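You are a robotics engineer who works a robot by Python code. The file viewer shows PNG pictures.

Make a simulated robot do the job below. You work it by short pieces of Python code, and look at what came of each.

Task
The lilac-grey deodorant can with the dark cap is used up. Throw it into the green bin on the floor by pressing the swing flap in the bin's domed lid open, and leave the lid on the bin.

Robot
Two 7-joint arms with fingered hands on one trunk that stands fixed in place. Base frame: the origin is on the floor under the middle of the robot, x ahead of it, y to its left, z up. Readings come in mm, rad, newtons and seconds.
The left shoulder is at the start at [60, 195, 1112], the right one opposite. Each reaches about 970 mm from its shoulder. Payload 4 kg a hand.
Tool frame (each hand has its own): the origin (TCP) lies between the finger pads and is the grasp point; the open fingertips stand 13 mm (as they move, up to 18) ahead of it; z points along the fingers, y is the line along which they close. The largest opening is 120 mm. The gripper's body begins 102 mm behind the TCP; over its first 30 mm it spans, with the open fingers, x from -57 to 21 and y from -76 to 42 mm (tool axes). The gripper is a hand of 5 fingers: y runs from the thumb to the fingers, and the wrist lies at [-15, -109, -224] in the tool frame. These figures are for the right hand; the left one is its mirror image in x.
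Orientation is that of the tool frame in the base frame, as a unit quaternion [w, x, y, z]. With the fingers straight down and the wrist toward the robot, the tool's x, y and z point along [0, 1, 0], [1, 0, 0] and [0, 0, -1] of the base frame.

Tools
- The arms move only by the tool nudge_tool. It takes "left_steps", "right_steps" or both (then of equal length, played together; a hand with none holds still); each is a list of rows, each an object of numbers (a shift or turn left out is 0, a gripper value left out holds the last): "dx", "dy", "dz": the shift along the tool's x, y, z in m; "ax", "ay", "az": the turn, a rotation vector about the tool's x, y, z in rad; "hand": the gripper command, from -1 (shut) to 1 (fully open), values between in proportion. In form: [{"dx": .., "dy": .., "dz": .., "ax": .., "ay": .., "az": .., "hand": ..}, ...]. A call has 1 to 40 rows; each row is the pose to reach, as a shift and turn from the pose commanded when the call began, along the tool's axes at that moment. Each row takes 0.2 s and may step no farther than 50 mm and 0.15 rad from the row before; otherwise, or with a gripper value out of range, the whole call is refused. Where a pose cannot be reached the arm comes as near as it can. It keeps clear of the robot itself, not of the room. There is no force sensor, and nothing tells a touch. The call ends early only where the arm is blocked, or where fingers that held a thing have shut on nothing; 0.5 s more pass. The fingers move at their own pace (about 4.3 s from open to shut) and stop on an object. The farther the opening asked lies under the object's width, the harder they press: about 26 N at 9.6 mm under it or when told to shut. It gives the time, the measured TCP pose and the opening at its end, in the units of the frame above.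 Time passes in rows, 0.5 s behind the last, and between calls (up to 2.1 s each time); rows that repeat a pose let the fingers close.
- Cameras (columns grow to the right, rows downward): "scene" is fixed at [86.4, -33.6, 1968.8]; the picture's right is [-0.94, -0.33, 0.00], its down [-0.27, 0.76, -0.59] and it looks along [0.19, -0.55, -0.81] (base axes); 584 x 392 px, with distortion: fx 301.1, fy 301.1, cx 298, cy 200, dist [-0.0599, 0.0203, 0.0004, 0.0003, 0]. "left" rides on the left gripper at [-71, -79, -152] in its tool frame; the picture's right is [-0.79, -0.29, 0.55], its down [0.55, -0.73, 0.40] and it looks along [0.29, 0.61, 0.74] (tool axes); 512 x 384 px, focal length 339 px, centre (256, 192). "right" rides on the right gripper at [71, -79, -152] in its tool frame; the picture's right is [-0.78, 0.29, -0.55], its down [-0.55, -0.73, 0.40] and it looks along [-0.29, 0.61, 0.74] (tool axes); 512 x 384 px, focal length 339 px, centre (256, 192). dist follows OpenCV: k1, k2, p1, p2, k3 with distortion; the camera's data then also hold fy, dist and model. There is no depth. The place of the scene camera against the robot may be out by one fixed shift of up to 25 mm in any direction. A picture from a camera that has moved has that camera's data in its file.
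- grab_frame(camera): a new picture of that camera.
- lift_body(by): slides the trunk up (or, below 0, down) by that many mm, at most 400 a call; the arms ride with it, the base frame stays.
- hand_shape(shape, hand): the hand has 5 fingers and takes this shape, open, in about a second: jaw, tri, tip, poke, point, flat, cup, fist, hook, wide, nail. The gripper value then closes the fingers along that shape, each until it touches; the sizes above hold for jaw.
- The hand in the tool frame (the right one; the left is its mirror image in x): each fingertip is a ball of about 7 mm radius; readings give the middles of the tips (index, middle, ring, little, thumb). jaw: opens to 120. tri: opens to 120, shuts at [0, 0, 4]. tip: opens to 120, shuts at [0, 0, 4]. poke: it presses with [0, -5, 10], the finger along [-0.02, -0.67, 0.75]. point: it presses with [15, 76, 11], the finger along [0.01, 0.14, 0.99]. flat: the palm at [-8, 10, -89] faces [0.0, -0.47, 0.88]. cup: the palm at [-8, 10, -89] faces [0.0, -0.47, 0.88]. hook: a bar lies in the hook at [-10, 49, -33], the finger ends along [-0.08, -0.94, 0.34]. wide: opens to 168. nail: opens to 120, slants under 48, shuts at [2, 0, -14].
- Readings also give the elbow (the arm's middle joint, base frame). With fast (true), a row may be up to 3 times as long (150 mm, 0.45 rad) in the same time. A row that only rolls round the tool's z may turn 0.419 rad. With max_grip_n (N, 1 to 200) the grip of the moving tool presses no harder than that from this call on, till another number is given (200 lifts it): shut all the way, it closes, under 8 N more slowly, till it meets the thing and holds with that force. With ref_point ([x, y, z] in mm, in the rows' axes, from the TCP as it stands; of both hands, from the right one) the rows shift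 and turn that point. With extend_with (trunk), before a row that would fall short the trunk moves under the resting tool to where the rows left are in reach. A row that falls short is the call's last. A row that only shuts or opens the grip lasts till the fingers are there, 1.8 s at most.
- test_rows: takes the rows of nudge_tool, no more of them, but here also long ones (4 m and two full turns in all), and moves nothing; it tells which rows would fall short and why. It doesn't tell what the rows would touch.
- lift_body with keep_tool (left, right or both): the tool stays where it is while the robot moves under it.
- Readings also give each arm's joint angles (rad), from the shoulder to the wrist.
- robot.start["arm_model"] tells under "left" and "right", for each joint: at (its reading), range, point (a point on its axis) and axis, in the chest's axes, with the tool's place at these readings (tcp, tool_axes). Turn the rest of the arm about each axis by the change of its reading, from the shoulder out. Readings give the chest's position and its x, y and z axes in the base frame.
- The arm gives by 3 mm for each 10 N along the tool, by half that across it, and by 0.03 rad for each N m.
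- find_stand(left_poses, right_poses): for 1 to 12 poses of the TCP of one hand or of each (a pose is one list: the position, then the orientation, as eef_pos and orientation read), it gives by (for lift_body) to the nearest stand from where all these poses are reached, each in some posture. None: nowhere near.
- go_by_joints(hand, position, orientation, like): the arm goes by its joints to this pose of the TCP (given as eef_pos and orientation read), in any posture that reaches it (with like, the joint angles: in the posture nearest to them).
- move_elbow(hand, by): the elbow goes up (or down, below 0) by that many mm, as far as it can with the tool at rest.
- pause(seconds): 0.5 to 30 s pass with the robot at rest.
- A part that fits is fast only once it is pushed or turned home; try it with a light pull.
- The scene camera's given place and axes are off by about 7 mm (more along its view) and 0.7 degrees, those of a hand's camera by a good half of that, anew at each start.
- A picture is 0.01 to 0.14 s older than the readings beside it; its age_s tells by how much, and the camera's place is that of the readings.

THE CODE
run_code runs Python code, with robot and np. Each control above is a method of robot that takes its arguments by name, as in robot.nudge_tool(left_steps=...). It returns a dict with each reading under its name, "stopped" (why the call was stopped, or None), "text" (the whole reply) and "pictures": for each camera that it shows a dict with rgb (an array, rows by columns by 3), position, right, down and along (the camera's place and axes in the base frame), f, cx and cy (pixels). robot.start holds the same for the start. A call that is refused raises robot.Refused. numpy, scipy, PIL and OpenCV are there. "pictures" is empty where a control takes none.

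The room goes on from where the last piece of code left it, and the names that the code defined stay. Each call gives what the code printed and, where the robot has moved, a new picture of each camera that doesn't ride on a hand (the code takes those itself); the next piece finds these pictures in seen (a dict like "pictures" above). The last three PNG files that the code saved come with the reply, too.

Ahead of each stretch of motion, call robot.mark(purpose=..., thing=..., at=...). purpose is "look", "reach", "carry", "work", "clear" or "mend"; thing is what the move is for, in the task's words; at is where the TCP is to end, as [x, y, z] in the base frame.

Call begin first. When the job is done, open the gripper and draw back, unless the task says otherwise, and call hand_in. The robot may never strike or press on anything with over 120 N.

Request:
begin()

```text
The code runs in /workdir/runs/start0.
time: 0.0
left_eef_pos: [484.4, -37.2, 1383.5]
left_orientation: [0.0, 0.707, 0.707, 0.001]
left_opening: 119.6
left_shape: jaw
left_fingertips: [[-6.4, 66.8, 4.4], [10.6, 66.3, 4.6], [27.5, 68.2, 0.1], [43.6, 68.1, -18.1], [0.0, -66.9, 2.1]]
left_joint angles: [-0.621, 0.272, 0.426, 1.379, -0.831, 1.459, 0.986]
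left_elbow: [153.7, 227.2, 1451.3]
right_eef_pos: [253.1, -326.1, 1430.5]
right_orientation: [0.0, 0.708, 0.707, 0.001]
right_opening: 119.6
right_shape: jaw
right_fingertips: [[6.5, 67.6, 4.5], [-11.1, 66.7, 5.3], [-27.9, 68.2, 0.4], [-42.9, 68.3, -17.2], [-0.4, -66.7, 2.1]]
right_joint angles: [-0.079, -0.604, 0.271, 1.587, -0.33, 1.597, 0.126]
right_elbow: [-108.0, -306.9, 1402.3]
trunk travel left (down, up): [-534.0, 56.0]
chest position: [-3.5, -4.1, 1112.4]
chest axes: [[1.0, -0.0005, 0.0036], [0.0004, 1.0, 0.0034], [-0.0036, -0.0034, 1.0]]
at 0 s; pictures: scene
```

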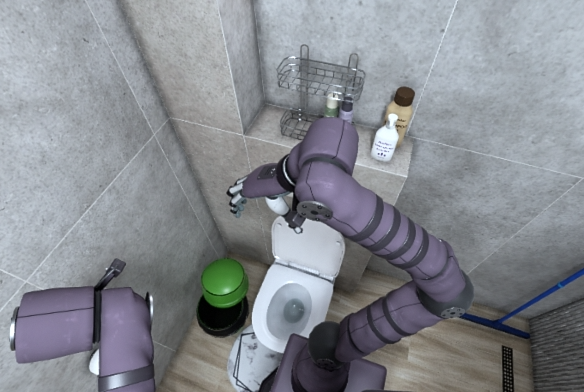

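```python
import numpy as np, cv2
from PIL import Image
print(robot.start.keys())
print(robot.start['arm_model'])
P={}
for c in ['scene','left','right']:
    r=robot.grab_frame(camera=c)
    p=r['pictures'][c]; P[c]=p
    print(c,{k:v for k,v in p.items() if k!='rgb'})
    Image.fromarray(p['rgb']).resize((p['rgb'].shape[1]*2+ (p['rgb'].shape[1]//2 if c=='scene' else 0),int(p['rgb'].shape[0]*(2.5 if c=='scene' else 2))),Image.LANCZOS).save(c+'.png')
```

```text
dict_keys(['stopped', 'text', 'time', 'left_eef_pos', 'left_orientation', 'left_opening', 'left_shape', 'left_fingertips', 'left_joint angles', 'left_elbow', 'right_eef_pos', 'right_orientation', 'right_opening', 'right_shape', 'right_fingertips', 'right_joint angles', 'right_elbow', 'trunk travel left (down, up)', 'chest position', 'chest axes', 'pictures', 'arm_model'])
{'left': {'at': [-0.62134, 0.27245, 0.42551, 1.37881, -0.83113, 1.45875, 0.98541], 'range': [[-2.25147, 2.25147], [-1.46608, 2.05949], [-2.56563, 2.56563], [0.03491, 2.56563], [-2.86234, 2.86234], [-2.00713, 2.00713], [-3.00197, 3.00197]], 'point': [[63.4, 140.9, -158.3], [64.0, 198.4, -2.3], [87.5, 218.1, 98.8], [160.1, 230.9, 337.1], [222.3, 150.5, 399.6], [387.6, -12.4, 490.0], [429.4, -12.7, 433.9]], 'axis': [[0.0034, 0.3461, 0.9382], [0.5812, 0.7628, -0.2835], [-0.2222, -0.1864, -0.957], [0.8525, 0.4393, -0.2835], [-0.507, 0.8271, -0.2428], [0.669, 0.5551, 0.4943], [-0.5969, 0.0049, 0.8023]], 'slides': [False, False, False, False, False, False, False], 'tcp': [494.9, -28.7, 265.8], 'tool_axes': [[0.0004, 1.0, -0.0058], [1.0, -0.0004, -0.0061], [-0.0061, -0.0058, -1.0]]}, 'right': {'at': [-0.07906, -0.60476, 0.27053, 1.58616, -0.32952, 1.59715, 0.12549], 'range': [[-2.25147, 2.25147], [-1.46608, 2.05949], [-2.56563, 2.56563], [0.03491, 2.56563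], [-2.86234, 2.86234], [-2.00713, 2.00713], [-3.00197, 3.00197]], 'point': [[63.4, -134.4, -157.3], [64.0, -190.9, -1.0], [4.4, -224.9, 79.4], [-105.6, -299.6, 290.4], [-38.1, -297.1, 388.8], [156.0, -330.7, 541.3], [197.8, -331.0, 485.1]], 'axis': [[-0.0034, 0.3397, -0.9405], [-0.0777, 0.9376, 0.339], [-0.564, -0.3217, 0.7605], [-0.2945, 0.9388, 0.1787], [0.7801, 0.1281, 0.6125], [-0.1, 0.9918, -0.0801], [0.597, -0.0046, -0.8023]], 'slides': [False, False, False, False, False, False, False], 'tcp': [263.2, -316.9, 316.9], 'tool_axes': [[0.0004, 1.0, -0.0055], [1.0, -0.0005, -0.0061], [-0.0061, -0.0054, -1.0]]}}
scene {'position': array([  86.4,  -33.6, 1968.8]), 'right': array([-0.9438, -0.3306,  0.    ]), 'down': array([-0.2677,  0.7643, -0.5866]), 'along': array([ 0.1939, -0.5536, -0.8099]), 'f': 301.1, 'cx': 298.0, 'cy': 200.0, 'fy': 301.1, 'dist': array([-0.0599,  0.0203,  0.0004,  0.0003,  0.    ]), 'model': 'radial', 'age_s': 0.134}
left {'position': array([ 406. , -109.4, 1534.8]), 'right': array([-0.2916, -0.7829, -0.5496]), 'down': array([-0.7322,  0.5524, -0.3984]), 'along': array([ 0.6155,  0.2863, -0.7343]), 'f': 339.4, 'cx': 256.0, 'cy': 192.0, 'age_s': 0.12}
right {'position': array([ 172.2, -254.5, 1582.4]), 'right': array([ 0.2886, -0.786 ,  0.5466]), 'down': array([-0.735 , -0.5479, -0.3997]), 'along': array([ 0.6137, -0.2864, -0.7358]), 'f': 339.4, 'cx': 256.0, 'cy': 192.0, 'age_s': 0.107}
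at 5 s; pictures: scene.png, left.png, right.png
```

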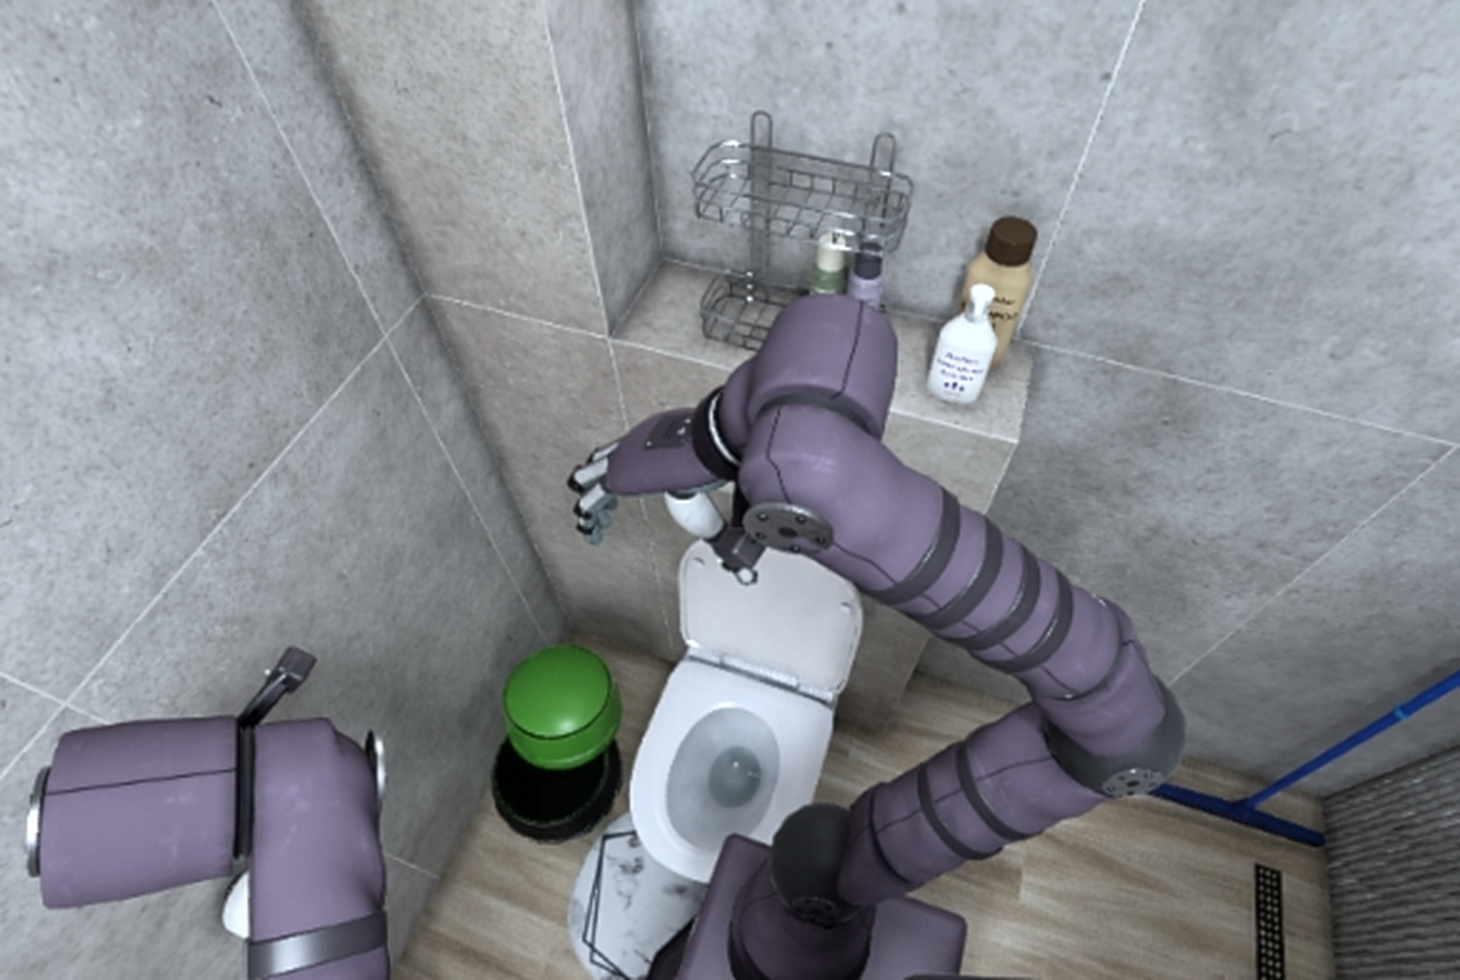

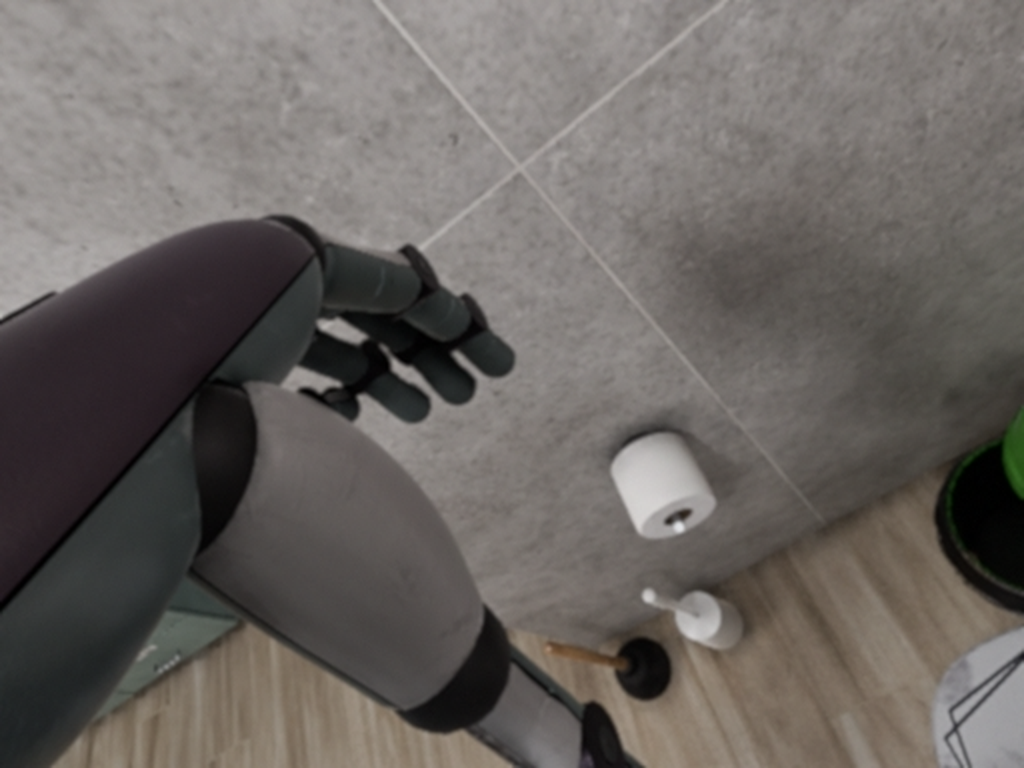

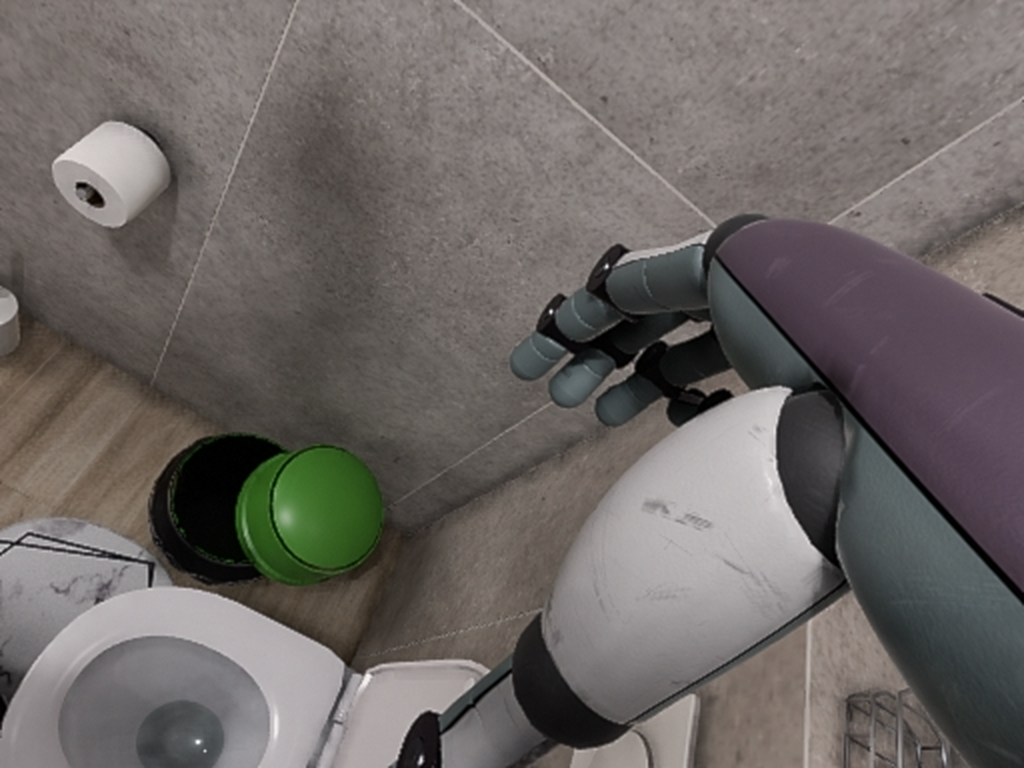

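```python
def crop(p,box,s,name):
    im=Image.fromarray(p['rgb']).crop(box); im=im.resize((im.width*s,im.height*s),Image.BICUBIC); im.save(name); return im
crop(P['scene'],(180,245,290,355),9,'a.png')
crop(P['right'],(60,200,210,310),7,'b.png')
crop(P['scene'],(260,30,430,180),7,'c.png')
def ray(p,u,v):
    K=np.array([[p['f'],0,p['cx']],[0,p.get('fy',p['f']),p['cy']],[0,0,1.]])
    if 'dist' in p:
        x,y=cv2.undistortPoints(np.array([[[u,v]]],float),K,np.array(p['dist']))[0,0]
    else: x,y=(u-p['cx'])/p['f'],(v-p['cy'])/p['f']
    d=p['along']+x*p['right']+y*p['down']; return np.array(p['position'],float),d/np.linalg.norm(d)
def proj(p,X):
    X=np.atleast_2d(np.array(X,float))-p['position']
    C=np.stack([X@p['right'],X@p['down'],X@p['along']],1)
    K=np.array([[p['f'],0,p['cx']],[0,p.get('fy',p['f']),p['cy']],[0,0,1.]])
    return cv2.projectPoints(C,np.zeros(3),np.zeros(3),K,np.array(p.get('dist',np.zeros(5)),float))[0][:,0]
def tri(*obs):
    A=np.zeros((3,3));b=np.zeros(3);R=[ray(*o) for o in obs]
    for o,d in R:
        M=np.eye(3)-np.outer(d,d);A+=M;b+=M@o
    X=np.linalg.solve(A,b)
    return X.round(1),[round(float(np.linalg.norm(np.cross(X-o,d))),1) for o,d in R]
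def hit(p,u,v,ax,val):
    o,d=ray(p,u,v);return (o+d*(val-o[ax])/d[ax]).round(1)
S=P['scene'];R_=P['right'];L_=P['left']
print('corner floor',hit(S,568/2.5,628/2.5,2,0),hit(R_,402/2,535/2,2,0))
print('wall floor',hit(R_,150/2,385/2,2,0),hit(L_,826/2,523/2,2,0),hit(S,440/2.5,878/2.5,2,0))
print('back wall floor',hit(S,915/2.5,672/2.5,2,0),hit(S,1322/2.5,797/2.5,2,0), 'box',hit(S,880/2.5,735/2.5,2,0))
print('lid centre',tri((S,558/2.5,690/2.5),(R_,327/2,508/2)))
print('black centre',tri((S,556/2.5,785/2.5),(R_,228/2,506/2)))
```

```text
corner floor [ 889.4 -779.7    0. ] [ 871.2 -741.2   -0. ]
wall floor [878.4 -51.3   0. ] [880.3 -56.    0. ] [879.7 -76.6   0. ]
back wall floor [ -84.4 -977.8    0. ] [-1159.5  -979.1     0. ] box [ -33.8 -772.2    0. ]
lid centre (array([ 628.3, -450.2,  512.1]), [8.0, 8.0])
black centre (array([ 634.1, -326.2,  256.8]), [0.3, 0.3])
at 5 s; pictures: a.png, b.png, c.png
```

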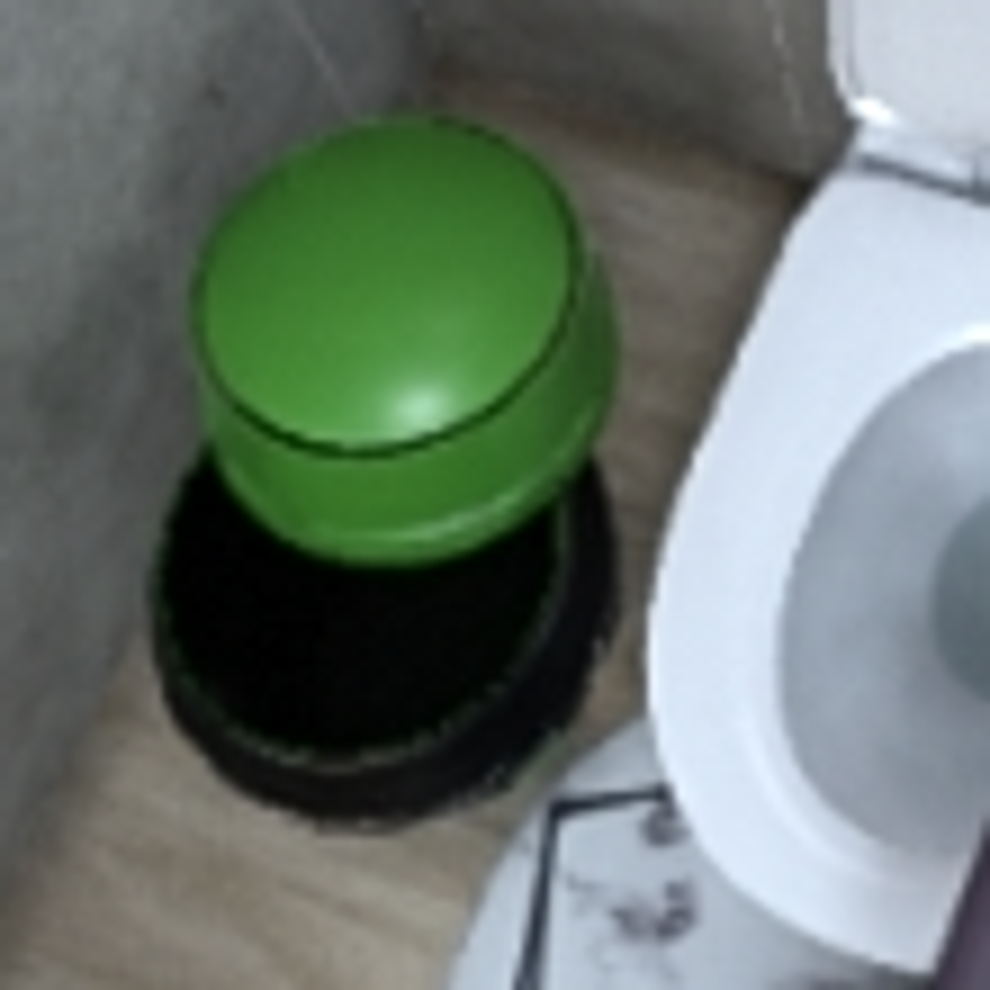

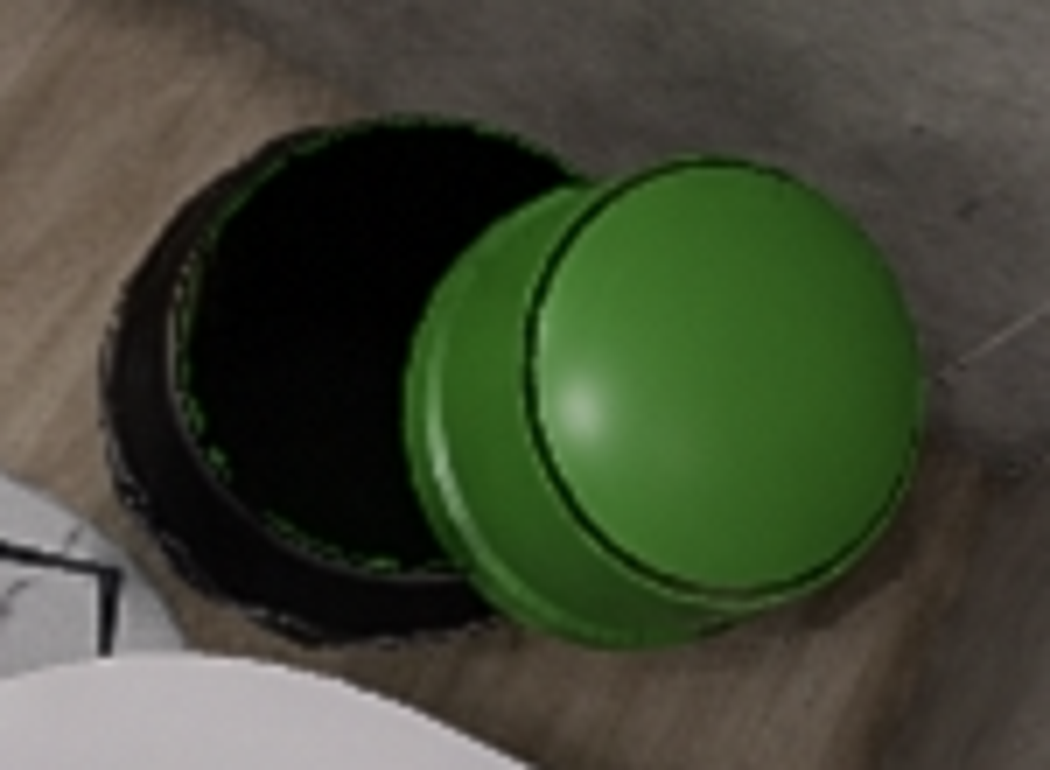

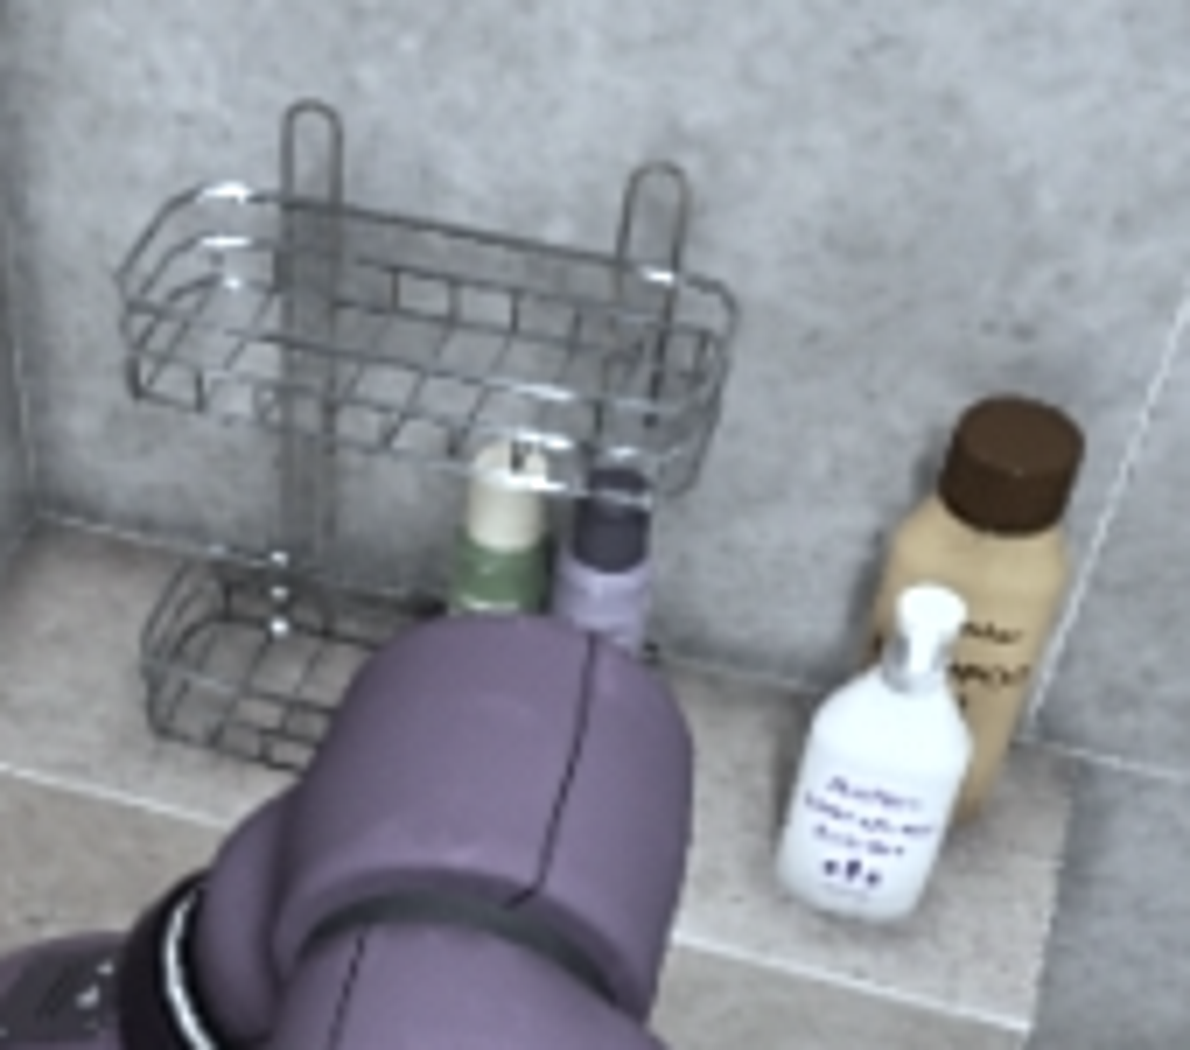

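```python
def avg(c,n=6):
    ps=[robot.grab_frame(camera=c)['pictures'][c] for i in range(n)]
    p=dict(ps[-1]); p['rgb']=np.mean([q['rgb'] for q in ps],0).round().astype(np.uint8); return p
def gcrop(p,box,s,name,g=0.55,grid=10):
    a=(255*(p['rgb']/255.)**g).astype(np.uint8)
    im=Image.fromarray(a).crop(box); im=np.array(im.resize((im.width*s,im.height*s),Image.BICUBIC))
    if grid:
        for u in range(-(-box[0]//grid)*grid,box[2],grid):
            x=int((u-box[0]+.5)*s); cv2.line(im,(x,0),(x,8),(255,255,0),1); cv2.putText(im,str(u),(x-12,20),0,.4,(255,255,0),1)
        for v in range(-(-box[1]//grid)*grid,box[3],grid):
            y=int((v-box[1]+.5)*s); cv2.line(im,(0,y),(8,y),(255,255,0),1); cv2.putText(im,str(v),(10,y+4),0,.4,(255,255,0),1)
    if name: Image.fromarray(im).save(name)
    return im
gcrop(S,(180,245,290,355),9,'a.png')
gcrop(R_,(60,200,210,310),7,'b.png')
gcrop(L_,(432,190,512,320),8,'c.png');
```

```text
at 5 s; pictures: a.png, b.png, c.png
```

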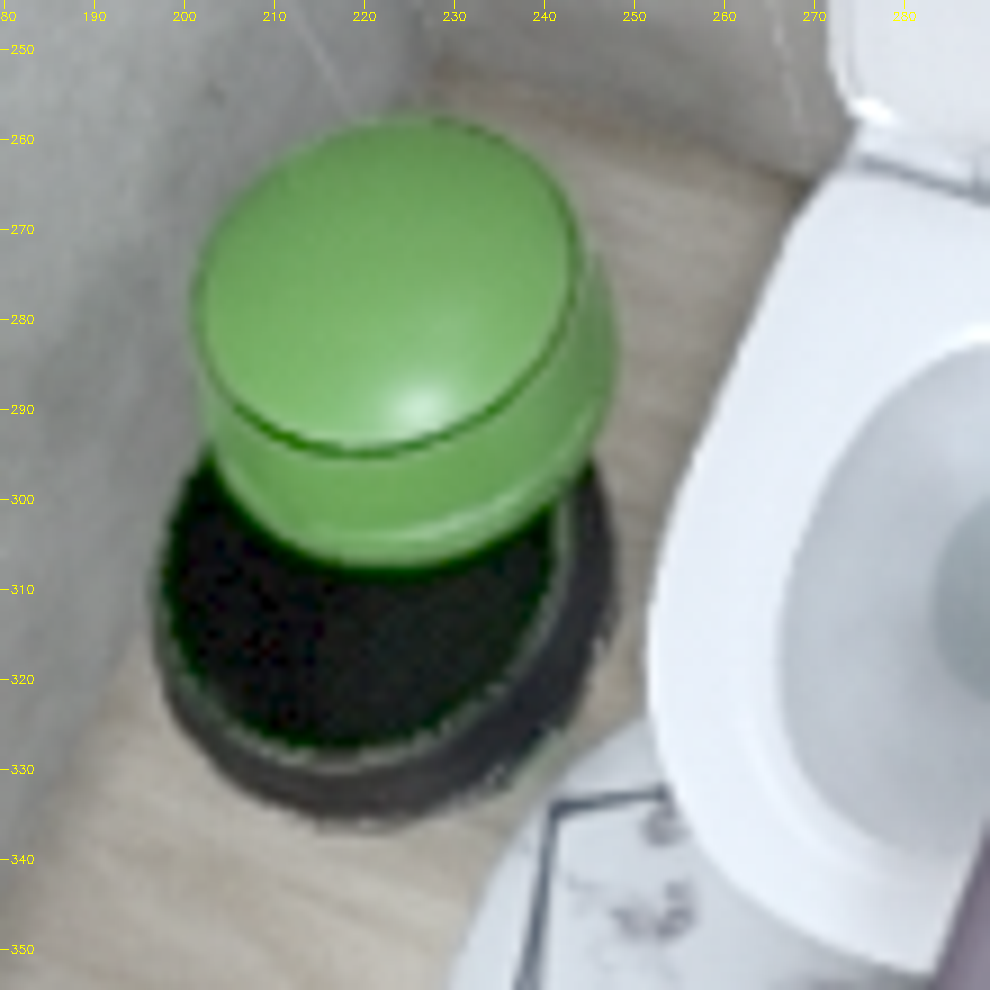

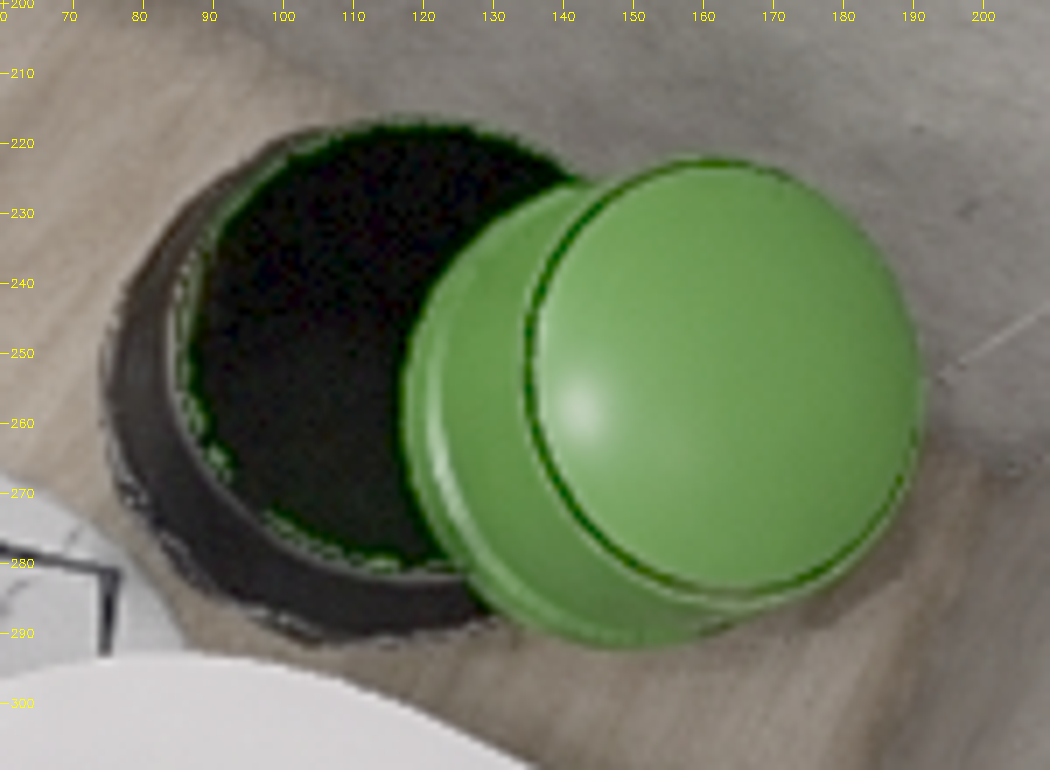

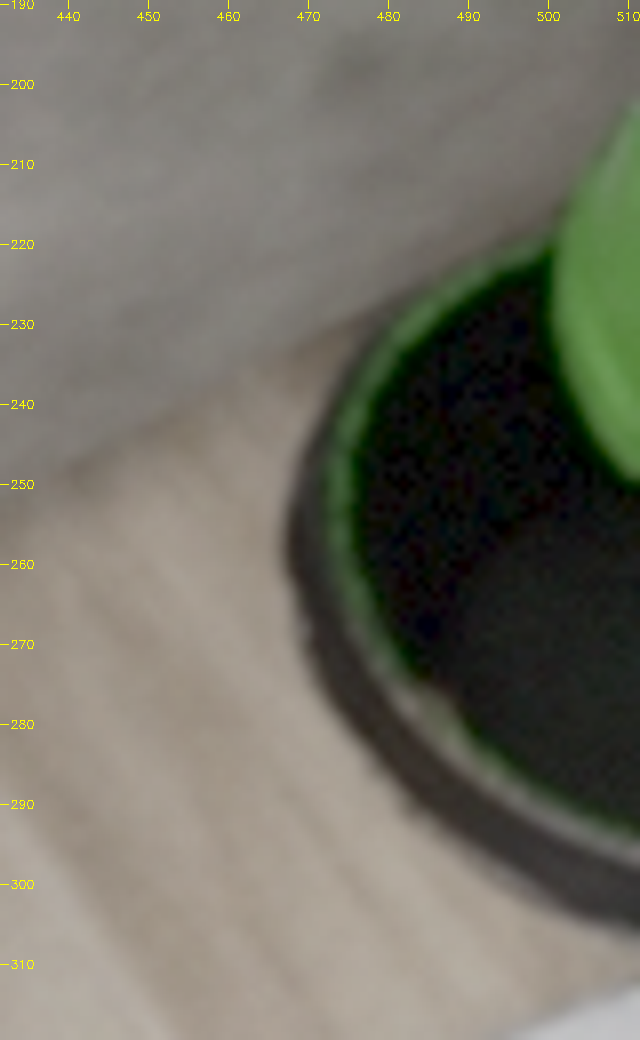

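```python
from scipy.optimize import least_squares
def cp(pts,o,s): return [((x+.5)/s-.5+o[0],(y+.5)/s-.5+o[1]) for x,y in pts]
rim=[(S,cp([(160,590),(175,660),(230,725),(330,755),(440,725),(520,650),(560,560),(170,520)],(180,245),9)),
(R_,cp([(180,340),(200,245),(280,155),(410,120),(520,140),(195,430),(280,525),(380,567)],(60,200),7)),
(L_,cp([(340,490),(355,410),(420,315),(540,245),(355,600),(430,700),(530,790),(630,835)],(432,190),8))]
flap=[(S,cp([(197,320),(230,400),(350,455),(470,420),(550,340),(578,260),(545,175),(430,118)],(180,245),9)),
(R_,cp([(530,360),(560,240),(620,185),(705,162),(800,185),(560,480),(640,565),(730,595),(830,565),(900,480)],(60,200),7))]
lidb=[(S,cp([(215,455),(280,535),(385,570),(480,545),(570,480),(612,400),(620,340)],(180,245),9)),
(R_,cp([(570,182),(490,225),(425,310),(403,400),(425,505),(500,610),(620,652),(700,640)],(60,200),7)),
(L_,cp([(553,280),(565,360),(600,440),(635,480),(565,210)],(432,190),8))]
def circ(q,n=360):
    c=q[:3];r=q[3];nx,ny=(q[4],q[5]) if len(q)>4 else (0,0)
    N=np.array([nx,ny,1.]);N/=np.linalg.norm(N);a=np.cross([0,1,0],N);a/=np.linalg.norm(a);b=np.cross(N,a)
    t=np.linspace(0,2*np.pi,n);return c+r*(np.outer(np.cos(t),a)+np.outer(np.sin(t),b))
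def cres(q,obs):
    c=q[:3];r=q[3];nx,ny=(q[4],q[5]) if len(q)>4 else (0,0)
    N=np.array([nx,ny,1.]);N/=np.linalg.norm(N);out=[]
    for p,pts in obs:
        for u,v in pts:
            o,d=ray(p,u,v);t=(c-o)@N/(d@N);out.append((np.linalg.norm(o+t*d-c)-r)/t*p['f'])
    return np.array(out)
for nm,ob in [('rim',rim),('flap',flap),('lidb',lidb)]:
    for q0 in ([650,-400,300,120],[650,-400,300,120,0,0]):
        s=least_squares(cres,q0,args=(ob,),x_scale=[100,100,100,100,1,1][:len(q0)]);print(nm,s.x.round(2),np.std(s.fun).round(2))
p=robot.grab_frame(camera='scene');print(p['time'])
gcrop(p['pictures']['scene'],(180,245,290,355),6,'a.png');
```

```text
rim [ 650.07 -338.1   307.71  122.28] 1.2
rim [ 6.4696e+02 -3.4385e+02  3.2047e+02  1.2978e+02  1.7000e-01 -0.0000e+00] 1.15
flap [ 634.24 -451.68  505.66  102.04] 1.25
flap [ 6.3152e+02 -4.5064e+02  5.0963e+02  1.0319e+02  5.0000e-02 -1.2000e-01] 1.14
lidb [ 680.53 -459.14  299.93  134.59] 1.3
lidb [ 6.7750e+02 -4.5472e+02  2.8989e+02  1.3338e+02  9.0000e-02 -1.5000e-01] 1.28
Traceback (most recent call last):
  File "code4", line 26, in <module>
    p=robot.grab_frame(camera='scene');print(p['time'])
                                             ~^^^^^^^^
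KeyError: 'time'
at 8 s; pictures: none, as the robot has not moved
```

```python
S=avg('scene',8);R_=avg('right',8);L_=avg('left',8)
print('ledge front',hit(S,1018/2.5,441/2.5,1,-772),hit(S,610/2.5,338/2.5,1,-772),hit(S,428/2.5,294/2.5,1,-772))
print('ledge back',hit(S,1034/2.5,346/2.5,1,-978),hit(S,663/2.5,258/2.5,1,-978),hit(S,1456/2.5,445/2.5,1,-978))
for nm,uv in [('fr',(1018,441)),('fl',(610,338)),('corner',(428,294)),('br',(1034,346)),('bl',(663,258)),('far',(1456,445)),('w1',(386,335)),('w2',(66,705))]:
    print(nm,hit(S,uv[0]/2.5,uv[1]/2.5,2,1200))
gcrop(S,(150,200,350,392),6,'a.png',grid=20)
gcrop(R_,(0,150,260,384),5,'b.png',grid=20)
gcrop(L_,(260,170,512,384),5,'c.png',grid=20);
```

```text
ledge front [ -44.1 -772.  1201.6] [ 558.9 -772.  1203.9] [ 880.5 -772.  1204.1]
ledge back [ -45.1 -978.  1194.7] [ 560.8 -978.  1203.3] [-632.  -978.  1197.4]
fr [ -44.4 -773.5 1200. ]
fl [ 561.3 -775.7 1200. ]
corner [ 884.7 -775.9 1200. ]
br [ -44.2 -971.5 1200. ]
bl [ 562.8 -982.  1200. ]
far [-629.5 -974.8 1200. ]
w1 [ 891.2 -671.7 1200. ]
w2 [ 877.7  -54.7 1200. ]
at 12 s; pictures: a.png, b.png, c.png
```

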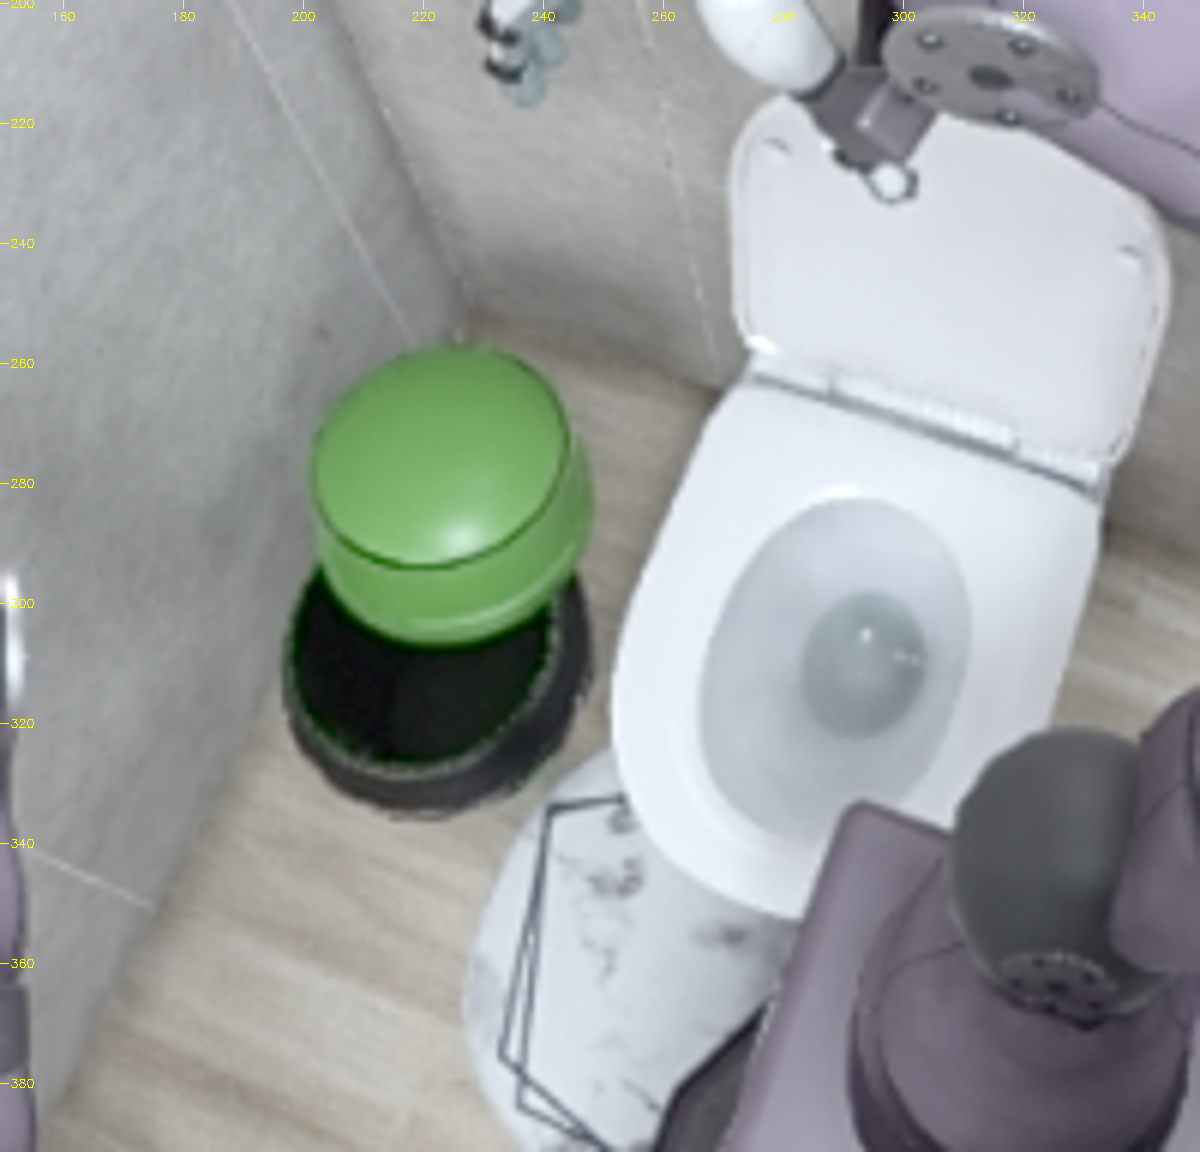

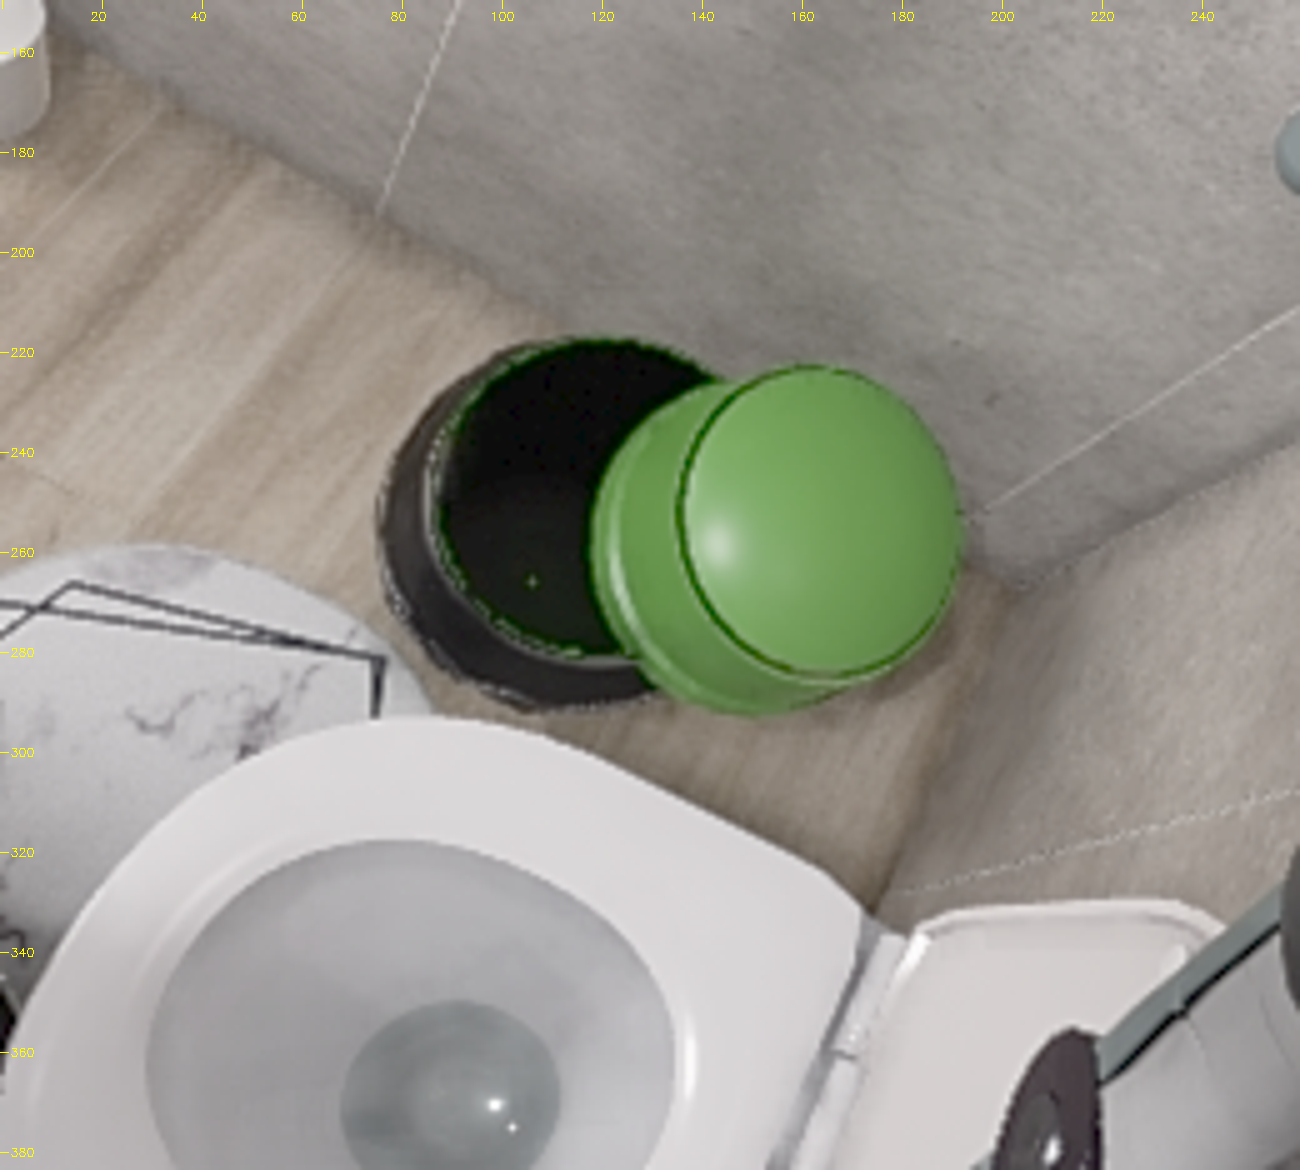

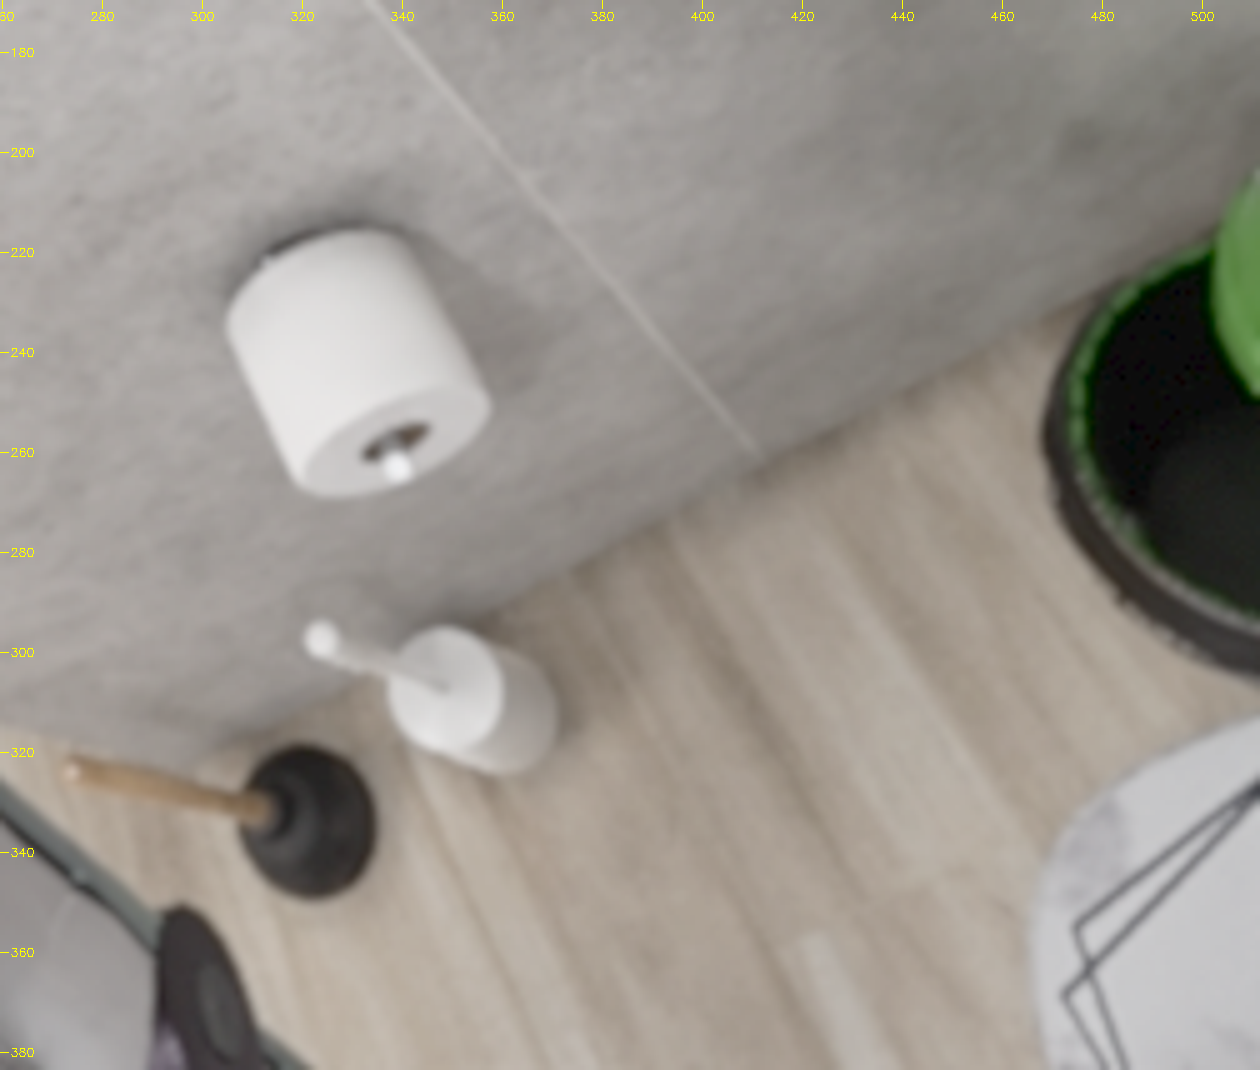

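```python
def gmask(p):
    a=p['rgb'].astype(float);m=((a[...,1]>a[...,0]*1.25)&(a[...,1]>a[...,2]*1.5)&(a[...,1]>45)).astype(np.uint8)
    m=cv2.morphologyEx(m,cv2.MORPH_CLOSE,np.ones((3,3)))
    m=cv2.morphologyEx(m,cv2.MORPH_OPEN,np.ones((5,5)))
    cs,_=cv2.findContours(m,cv2.RETR_EXTERNAL,cv2.CHAIN_APPROX_NONE)
    if not cs: return None
    c=max(cs,key=cv2.contourArea);M=cv2.moments(cv2.convexHull(c));return round(M['m00']),round(M['m10']/M['m00'],2),round(M['m01']/M['m00'],2)
print(gmask(robot.start['pictures']['scene']),gmask(P['scene']),gmask(S))
print(gmask(P['right']),gmask(R_),P['right']['position'],R_['position'],R_['along'])
print(gmask(P['left']),gmask(L_),P['left']['position'],L_['position'],L_['along'])
ims=[gcrop(p,(180,245,270,345),5,None,grid=0) for p in (robot.start['pictures']['scene'],P['scene'],S)]
Image.fromarray(np.hstack(ims)).save('a.png')
ims=[gcrop(p,(432,180,512,320),6,None,grid=0) for p in (P['left'],L_)]
Image.fromarray(np.hstack(ims)).save('b.png')
```

```text
(1839, 223.9, 282.7) (1830, 224.08, 282.51) (1842, 224.55, 281.95)
(4046, 154.35, 256.78) (4026, 155.03, 257.34) [ 172.2 -254.5 1582.4] [ 172.2 -254.5 1582.4] [ 0.6137 -0.2864 -0.7358]
(297, 507.08, 226.02) (252, 507.52, 225.21) [ 406.  -109.4 1534.8] [ 406.  -109.4 1534.8] [ 0.6155  0.2863 -0.7342]
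at 12 s; pictures: a.png, b.png
```

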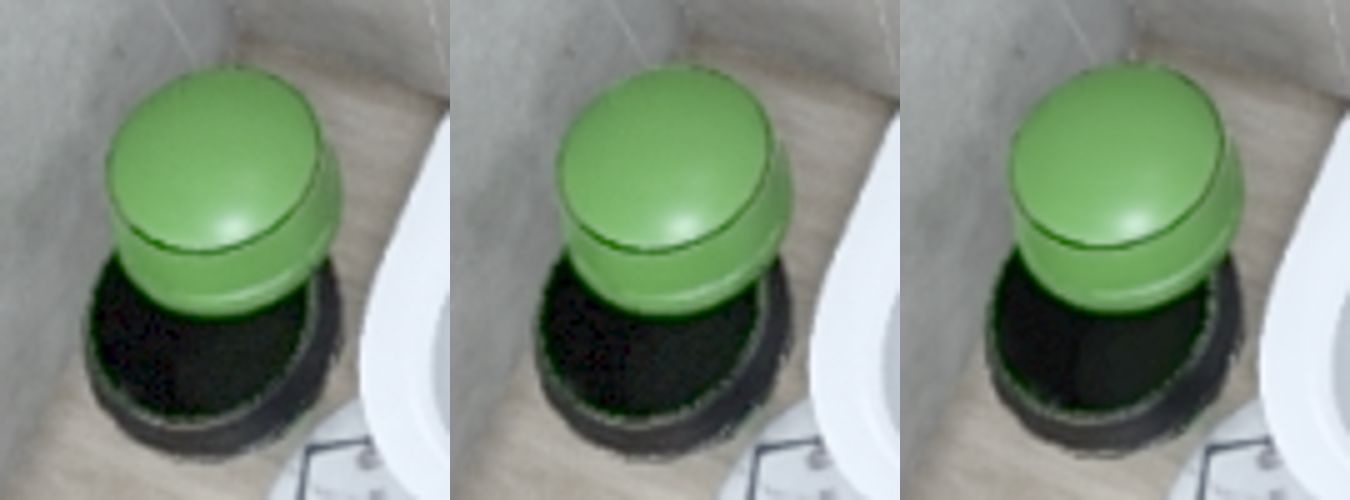

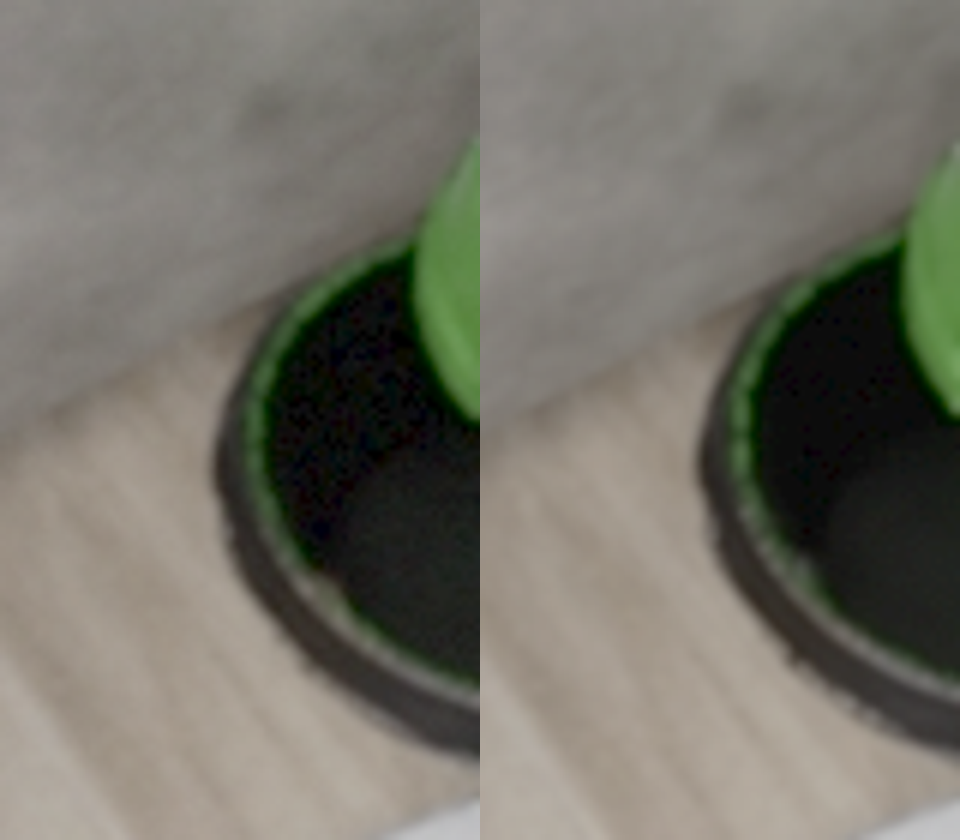

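```python
from scipy.spatial.transform import Rotation as Rot
S2=avg('scene',2);R2=avg('right',2);L2=avg('left',2)
print(gmask(S2),gmask(R2),gmask(L2))
def c1(x,y,o,s): return cp([(x,y)],o,s)[0]
sA=lambda x,y:c1(x,y,(150,200),6); rA=lambda x,y:c1(x,y,(0,150),5); lA=lambda x,y:c1(x,y,(260,170),5)
F=[({'s':sA(548,807),'r':rA(382,659)},6),({'s':sA(502,1057),'r':rA(73,583),'l':lA(1075,928)},6),({'s':sA(519,1107),'l':lA(1063,996)},6),
({'s':sA(152,907),'r':rA(379,212),'l':lA(763,458)},0),({'r':c1(82,190,(0,0),2),'l':lA(398,466)},None),({'s':c1(66,705,(0,0),2.5),'l':c1(520,168,(0,0),2)},1200),({'s':sA(835,388),'r':rA(843,1053)},None)]
base={'s':S,'r':R_,'l':L_}
def adj(p,q):
    p=dict(p);B=np.stack([p['right'],p['down'],p['along']],1);B2=B@Rot.from_rotvec(q[3:]).as_matrix()
    p['position']=p['position']+B@q[:3];p['right'],p['down'],p['along']=B2.T;return p
def res(x):
    cams={k:adj(base[k],x[6*i:6*i+6]) for i,k in enumerate('srl')};out=[]
    for j,(ob,z) in enumerate(F):
        X=x[18+3*j:21+3*j]
        for k,uv in ob.items(): out+=list((proj(cams[k],X)[0]-uv)/.5)
        if z is not None: out.append((X[2]-z)/(4 if z<100 else 15))
    out+=list(x[:6]/np.array([12]*3+[.008]*3))+list(x[6:12]/np.array([3]*3+[.005]*3))+list(x[12:18]/np.array([3]*3+[.005]*3))
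    return out
x0=np.r_[np.zeros(18),np.concatenate([tri(*[(base[k],*uv) for k,uv in ob.items()])[0] for ob,z in F])]
s=least_squares(res,x0,x_scale='jac');np.set_printoptions(suppress=True,precision=3,linewidth=150)
print(s.x[:18].reshape(3,6),s.x[18:].reshape(-1,3),s.cost)
CQ={k:s.x[6*i:6*i+6] for i,k in enumerate('srl')}
for nm,ob in [('rim',rim),('flap',flap),('lidb',lidb)]:
    ob=[(adj(p,CQ[k]),pts) for (p,pts),k in zip(ob,'srl')]
    for q0 in ([650,-400,300,120],[650,-400,300,120,0,0]):
        s=least_squares(cres,q0,args=(ob,),x_scale=[100,100,100,100,1,1][:len(q0)]);print(nm,s.x.round(2),np.std(s.fun).round(2))
ims=[gcrop(p,(60,200,210,310),5,None,g=.4,grid=0) for p in (P['right'],R_,R2)]
Image.fromarray(np.vstack(ims)).save('a.png')
```

```text
(1830, 224.45, 281.86) (4022, 155.0, 257.33) (252, 507.51, 225.23)
[[-3.998  0.172 10.745 -0.013 -0.001  0.002]
 [ 0.1    0.279 -0.356 -0.001  0.003  0.001]
 [-0.799 -0.135 -0.488 -0.001  0.001 -0.004]] [[ 546.943 -277.41     6.069]
 [ 496.087  -57.25     5.525]
 [ 462.713  -24.628    5.769]
 [ 883.147  -56.598    0.528]
 [ 732.906   64.637  738.373]
 [ 883.777  -51.216 1188.879]
 [ 359.743 -638.097  427.668]] 3.879310866429158
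rim [ 656.45 -340.45  289.13  123.27] 0.34
rim [ 655.55 -341.45  291.3   124.9     0.05   -0.03] 0.31
flap [ 692.92 -478.76  363.63  114.23] 0.82
flap [ 691.84 -478.73  362.27  117.      0.06   -0.17] 0.31
lidb [ 686.69 -462.43  276.64  134.73] 0.31
lidb [ 687.86 -460.2   263.11  133.42   -0.01   -0.13] 0.24
at 12 s; pictures: a.png
```

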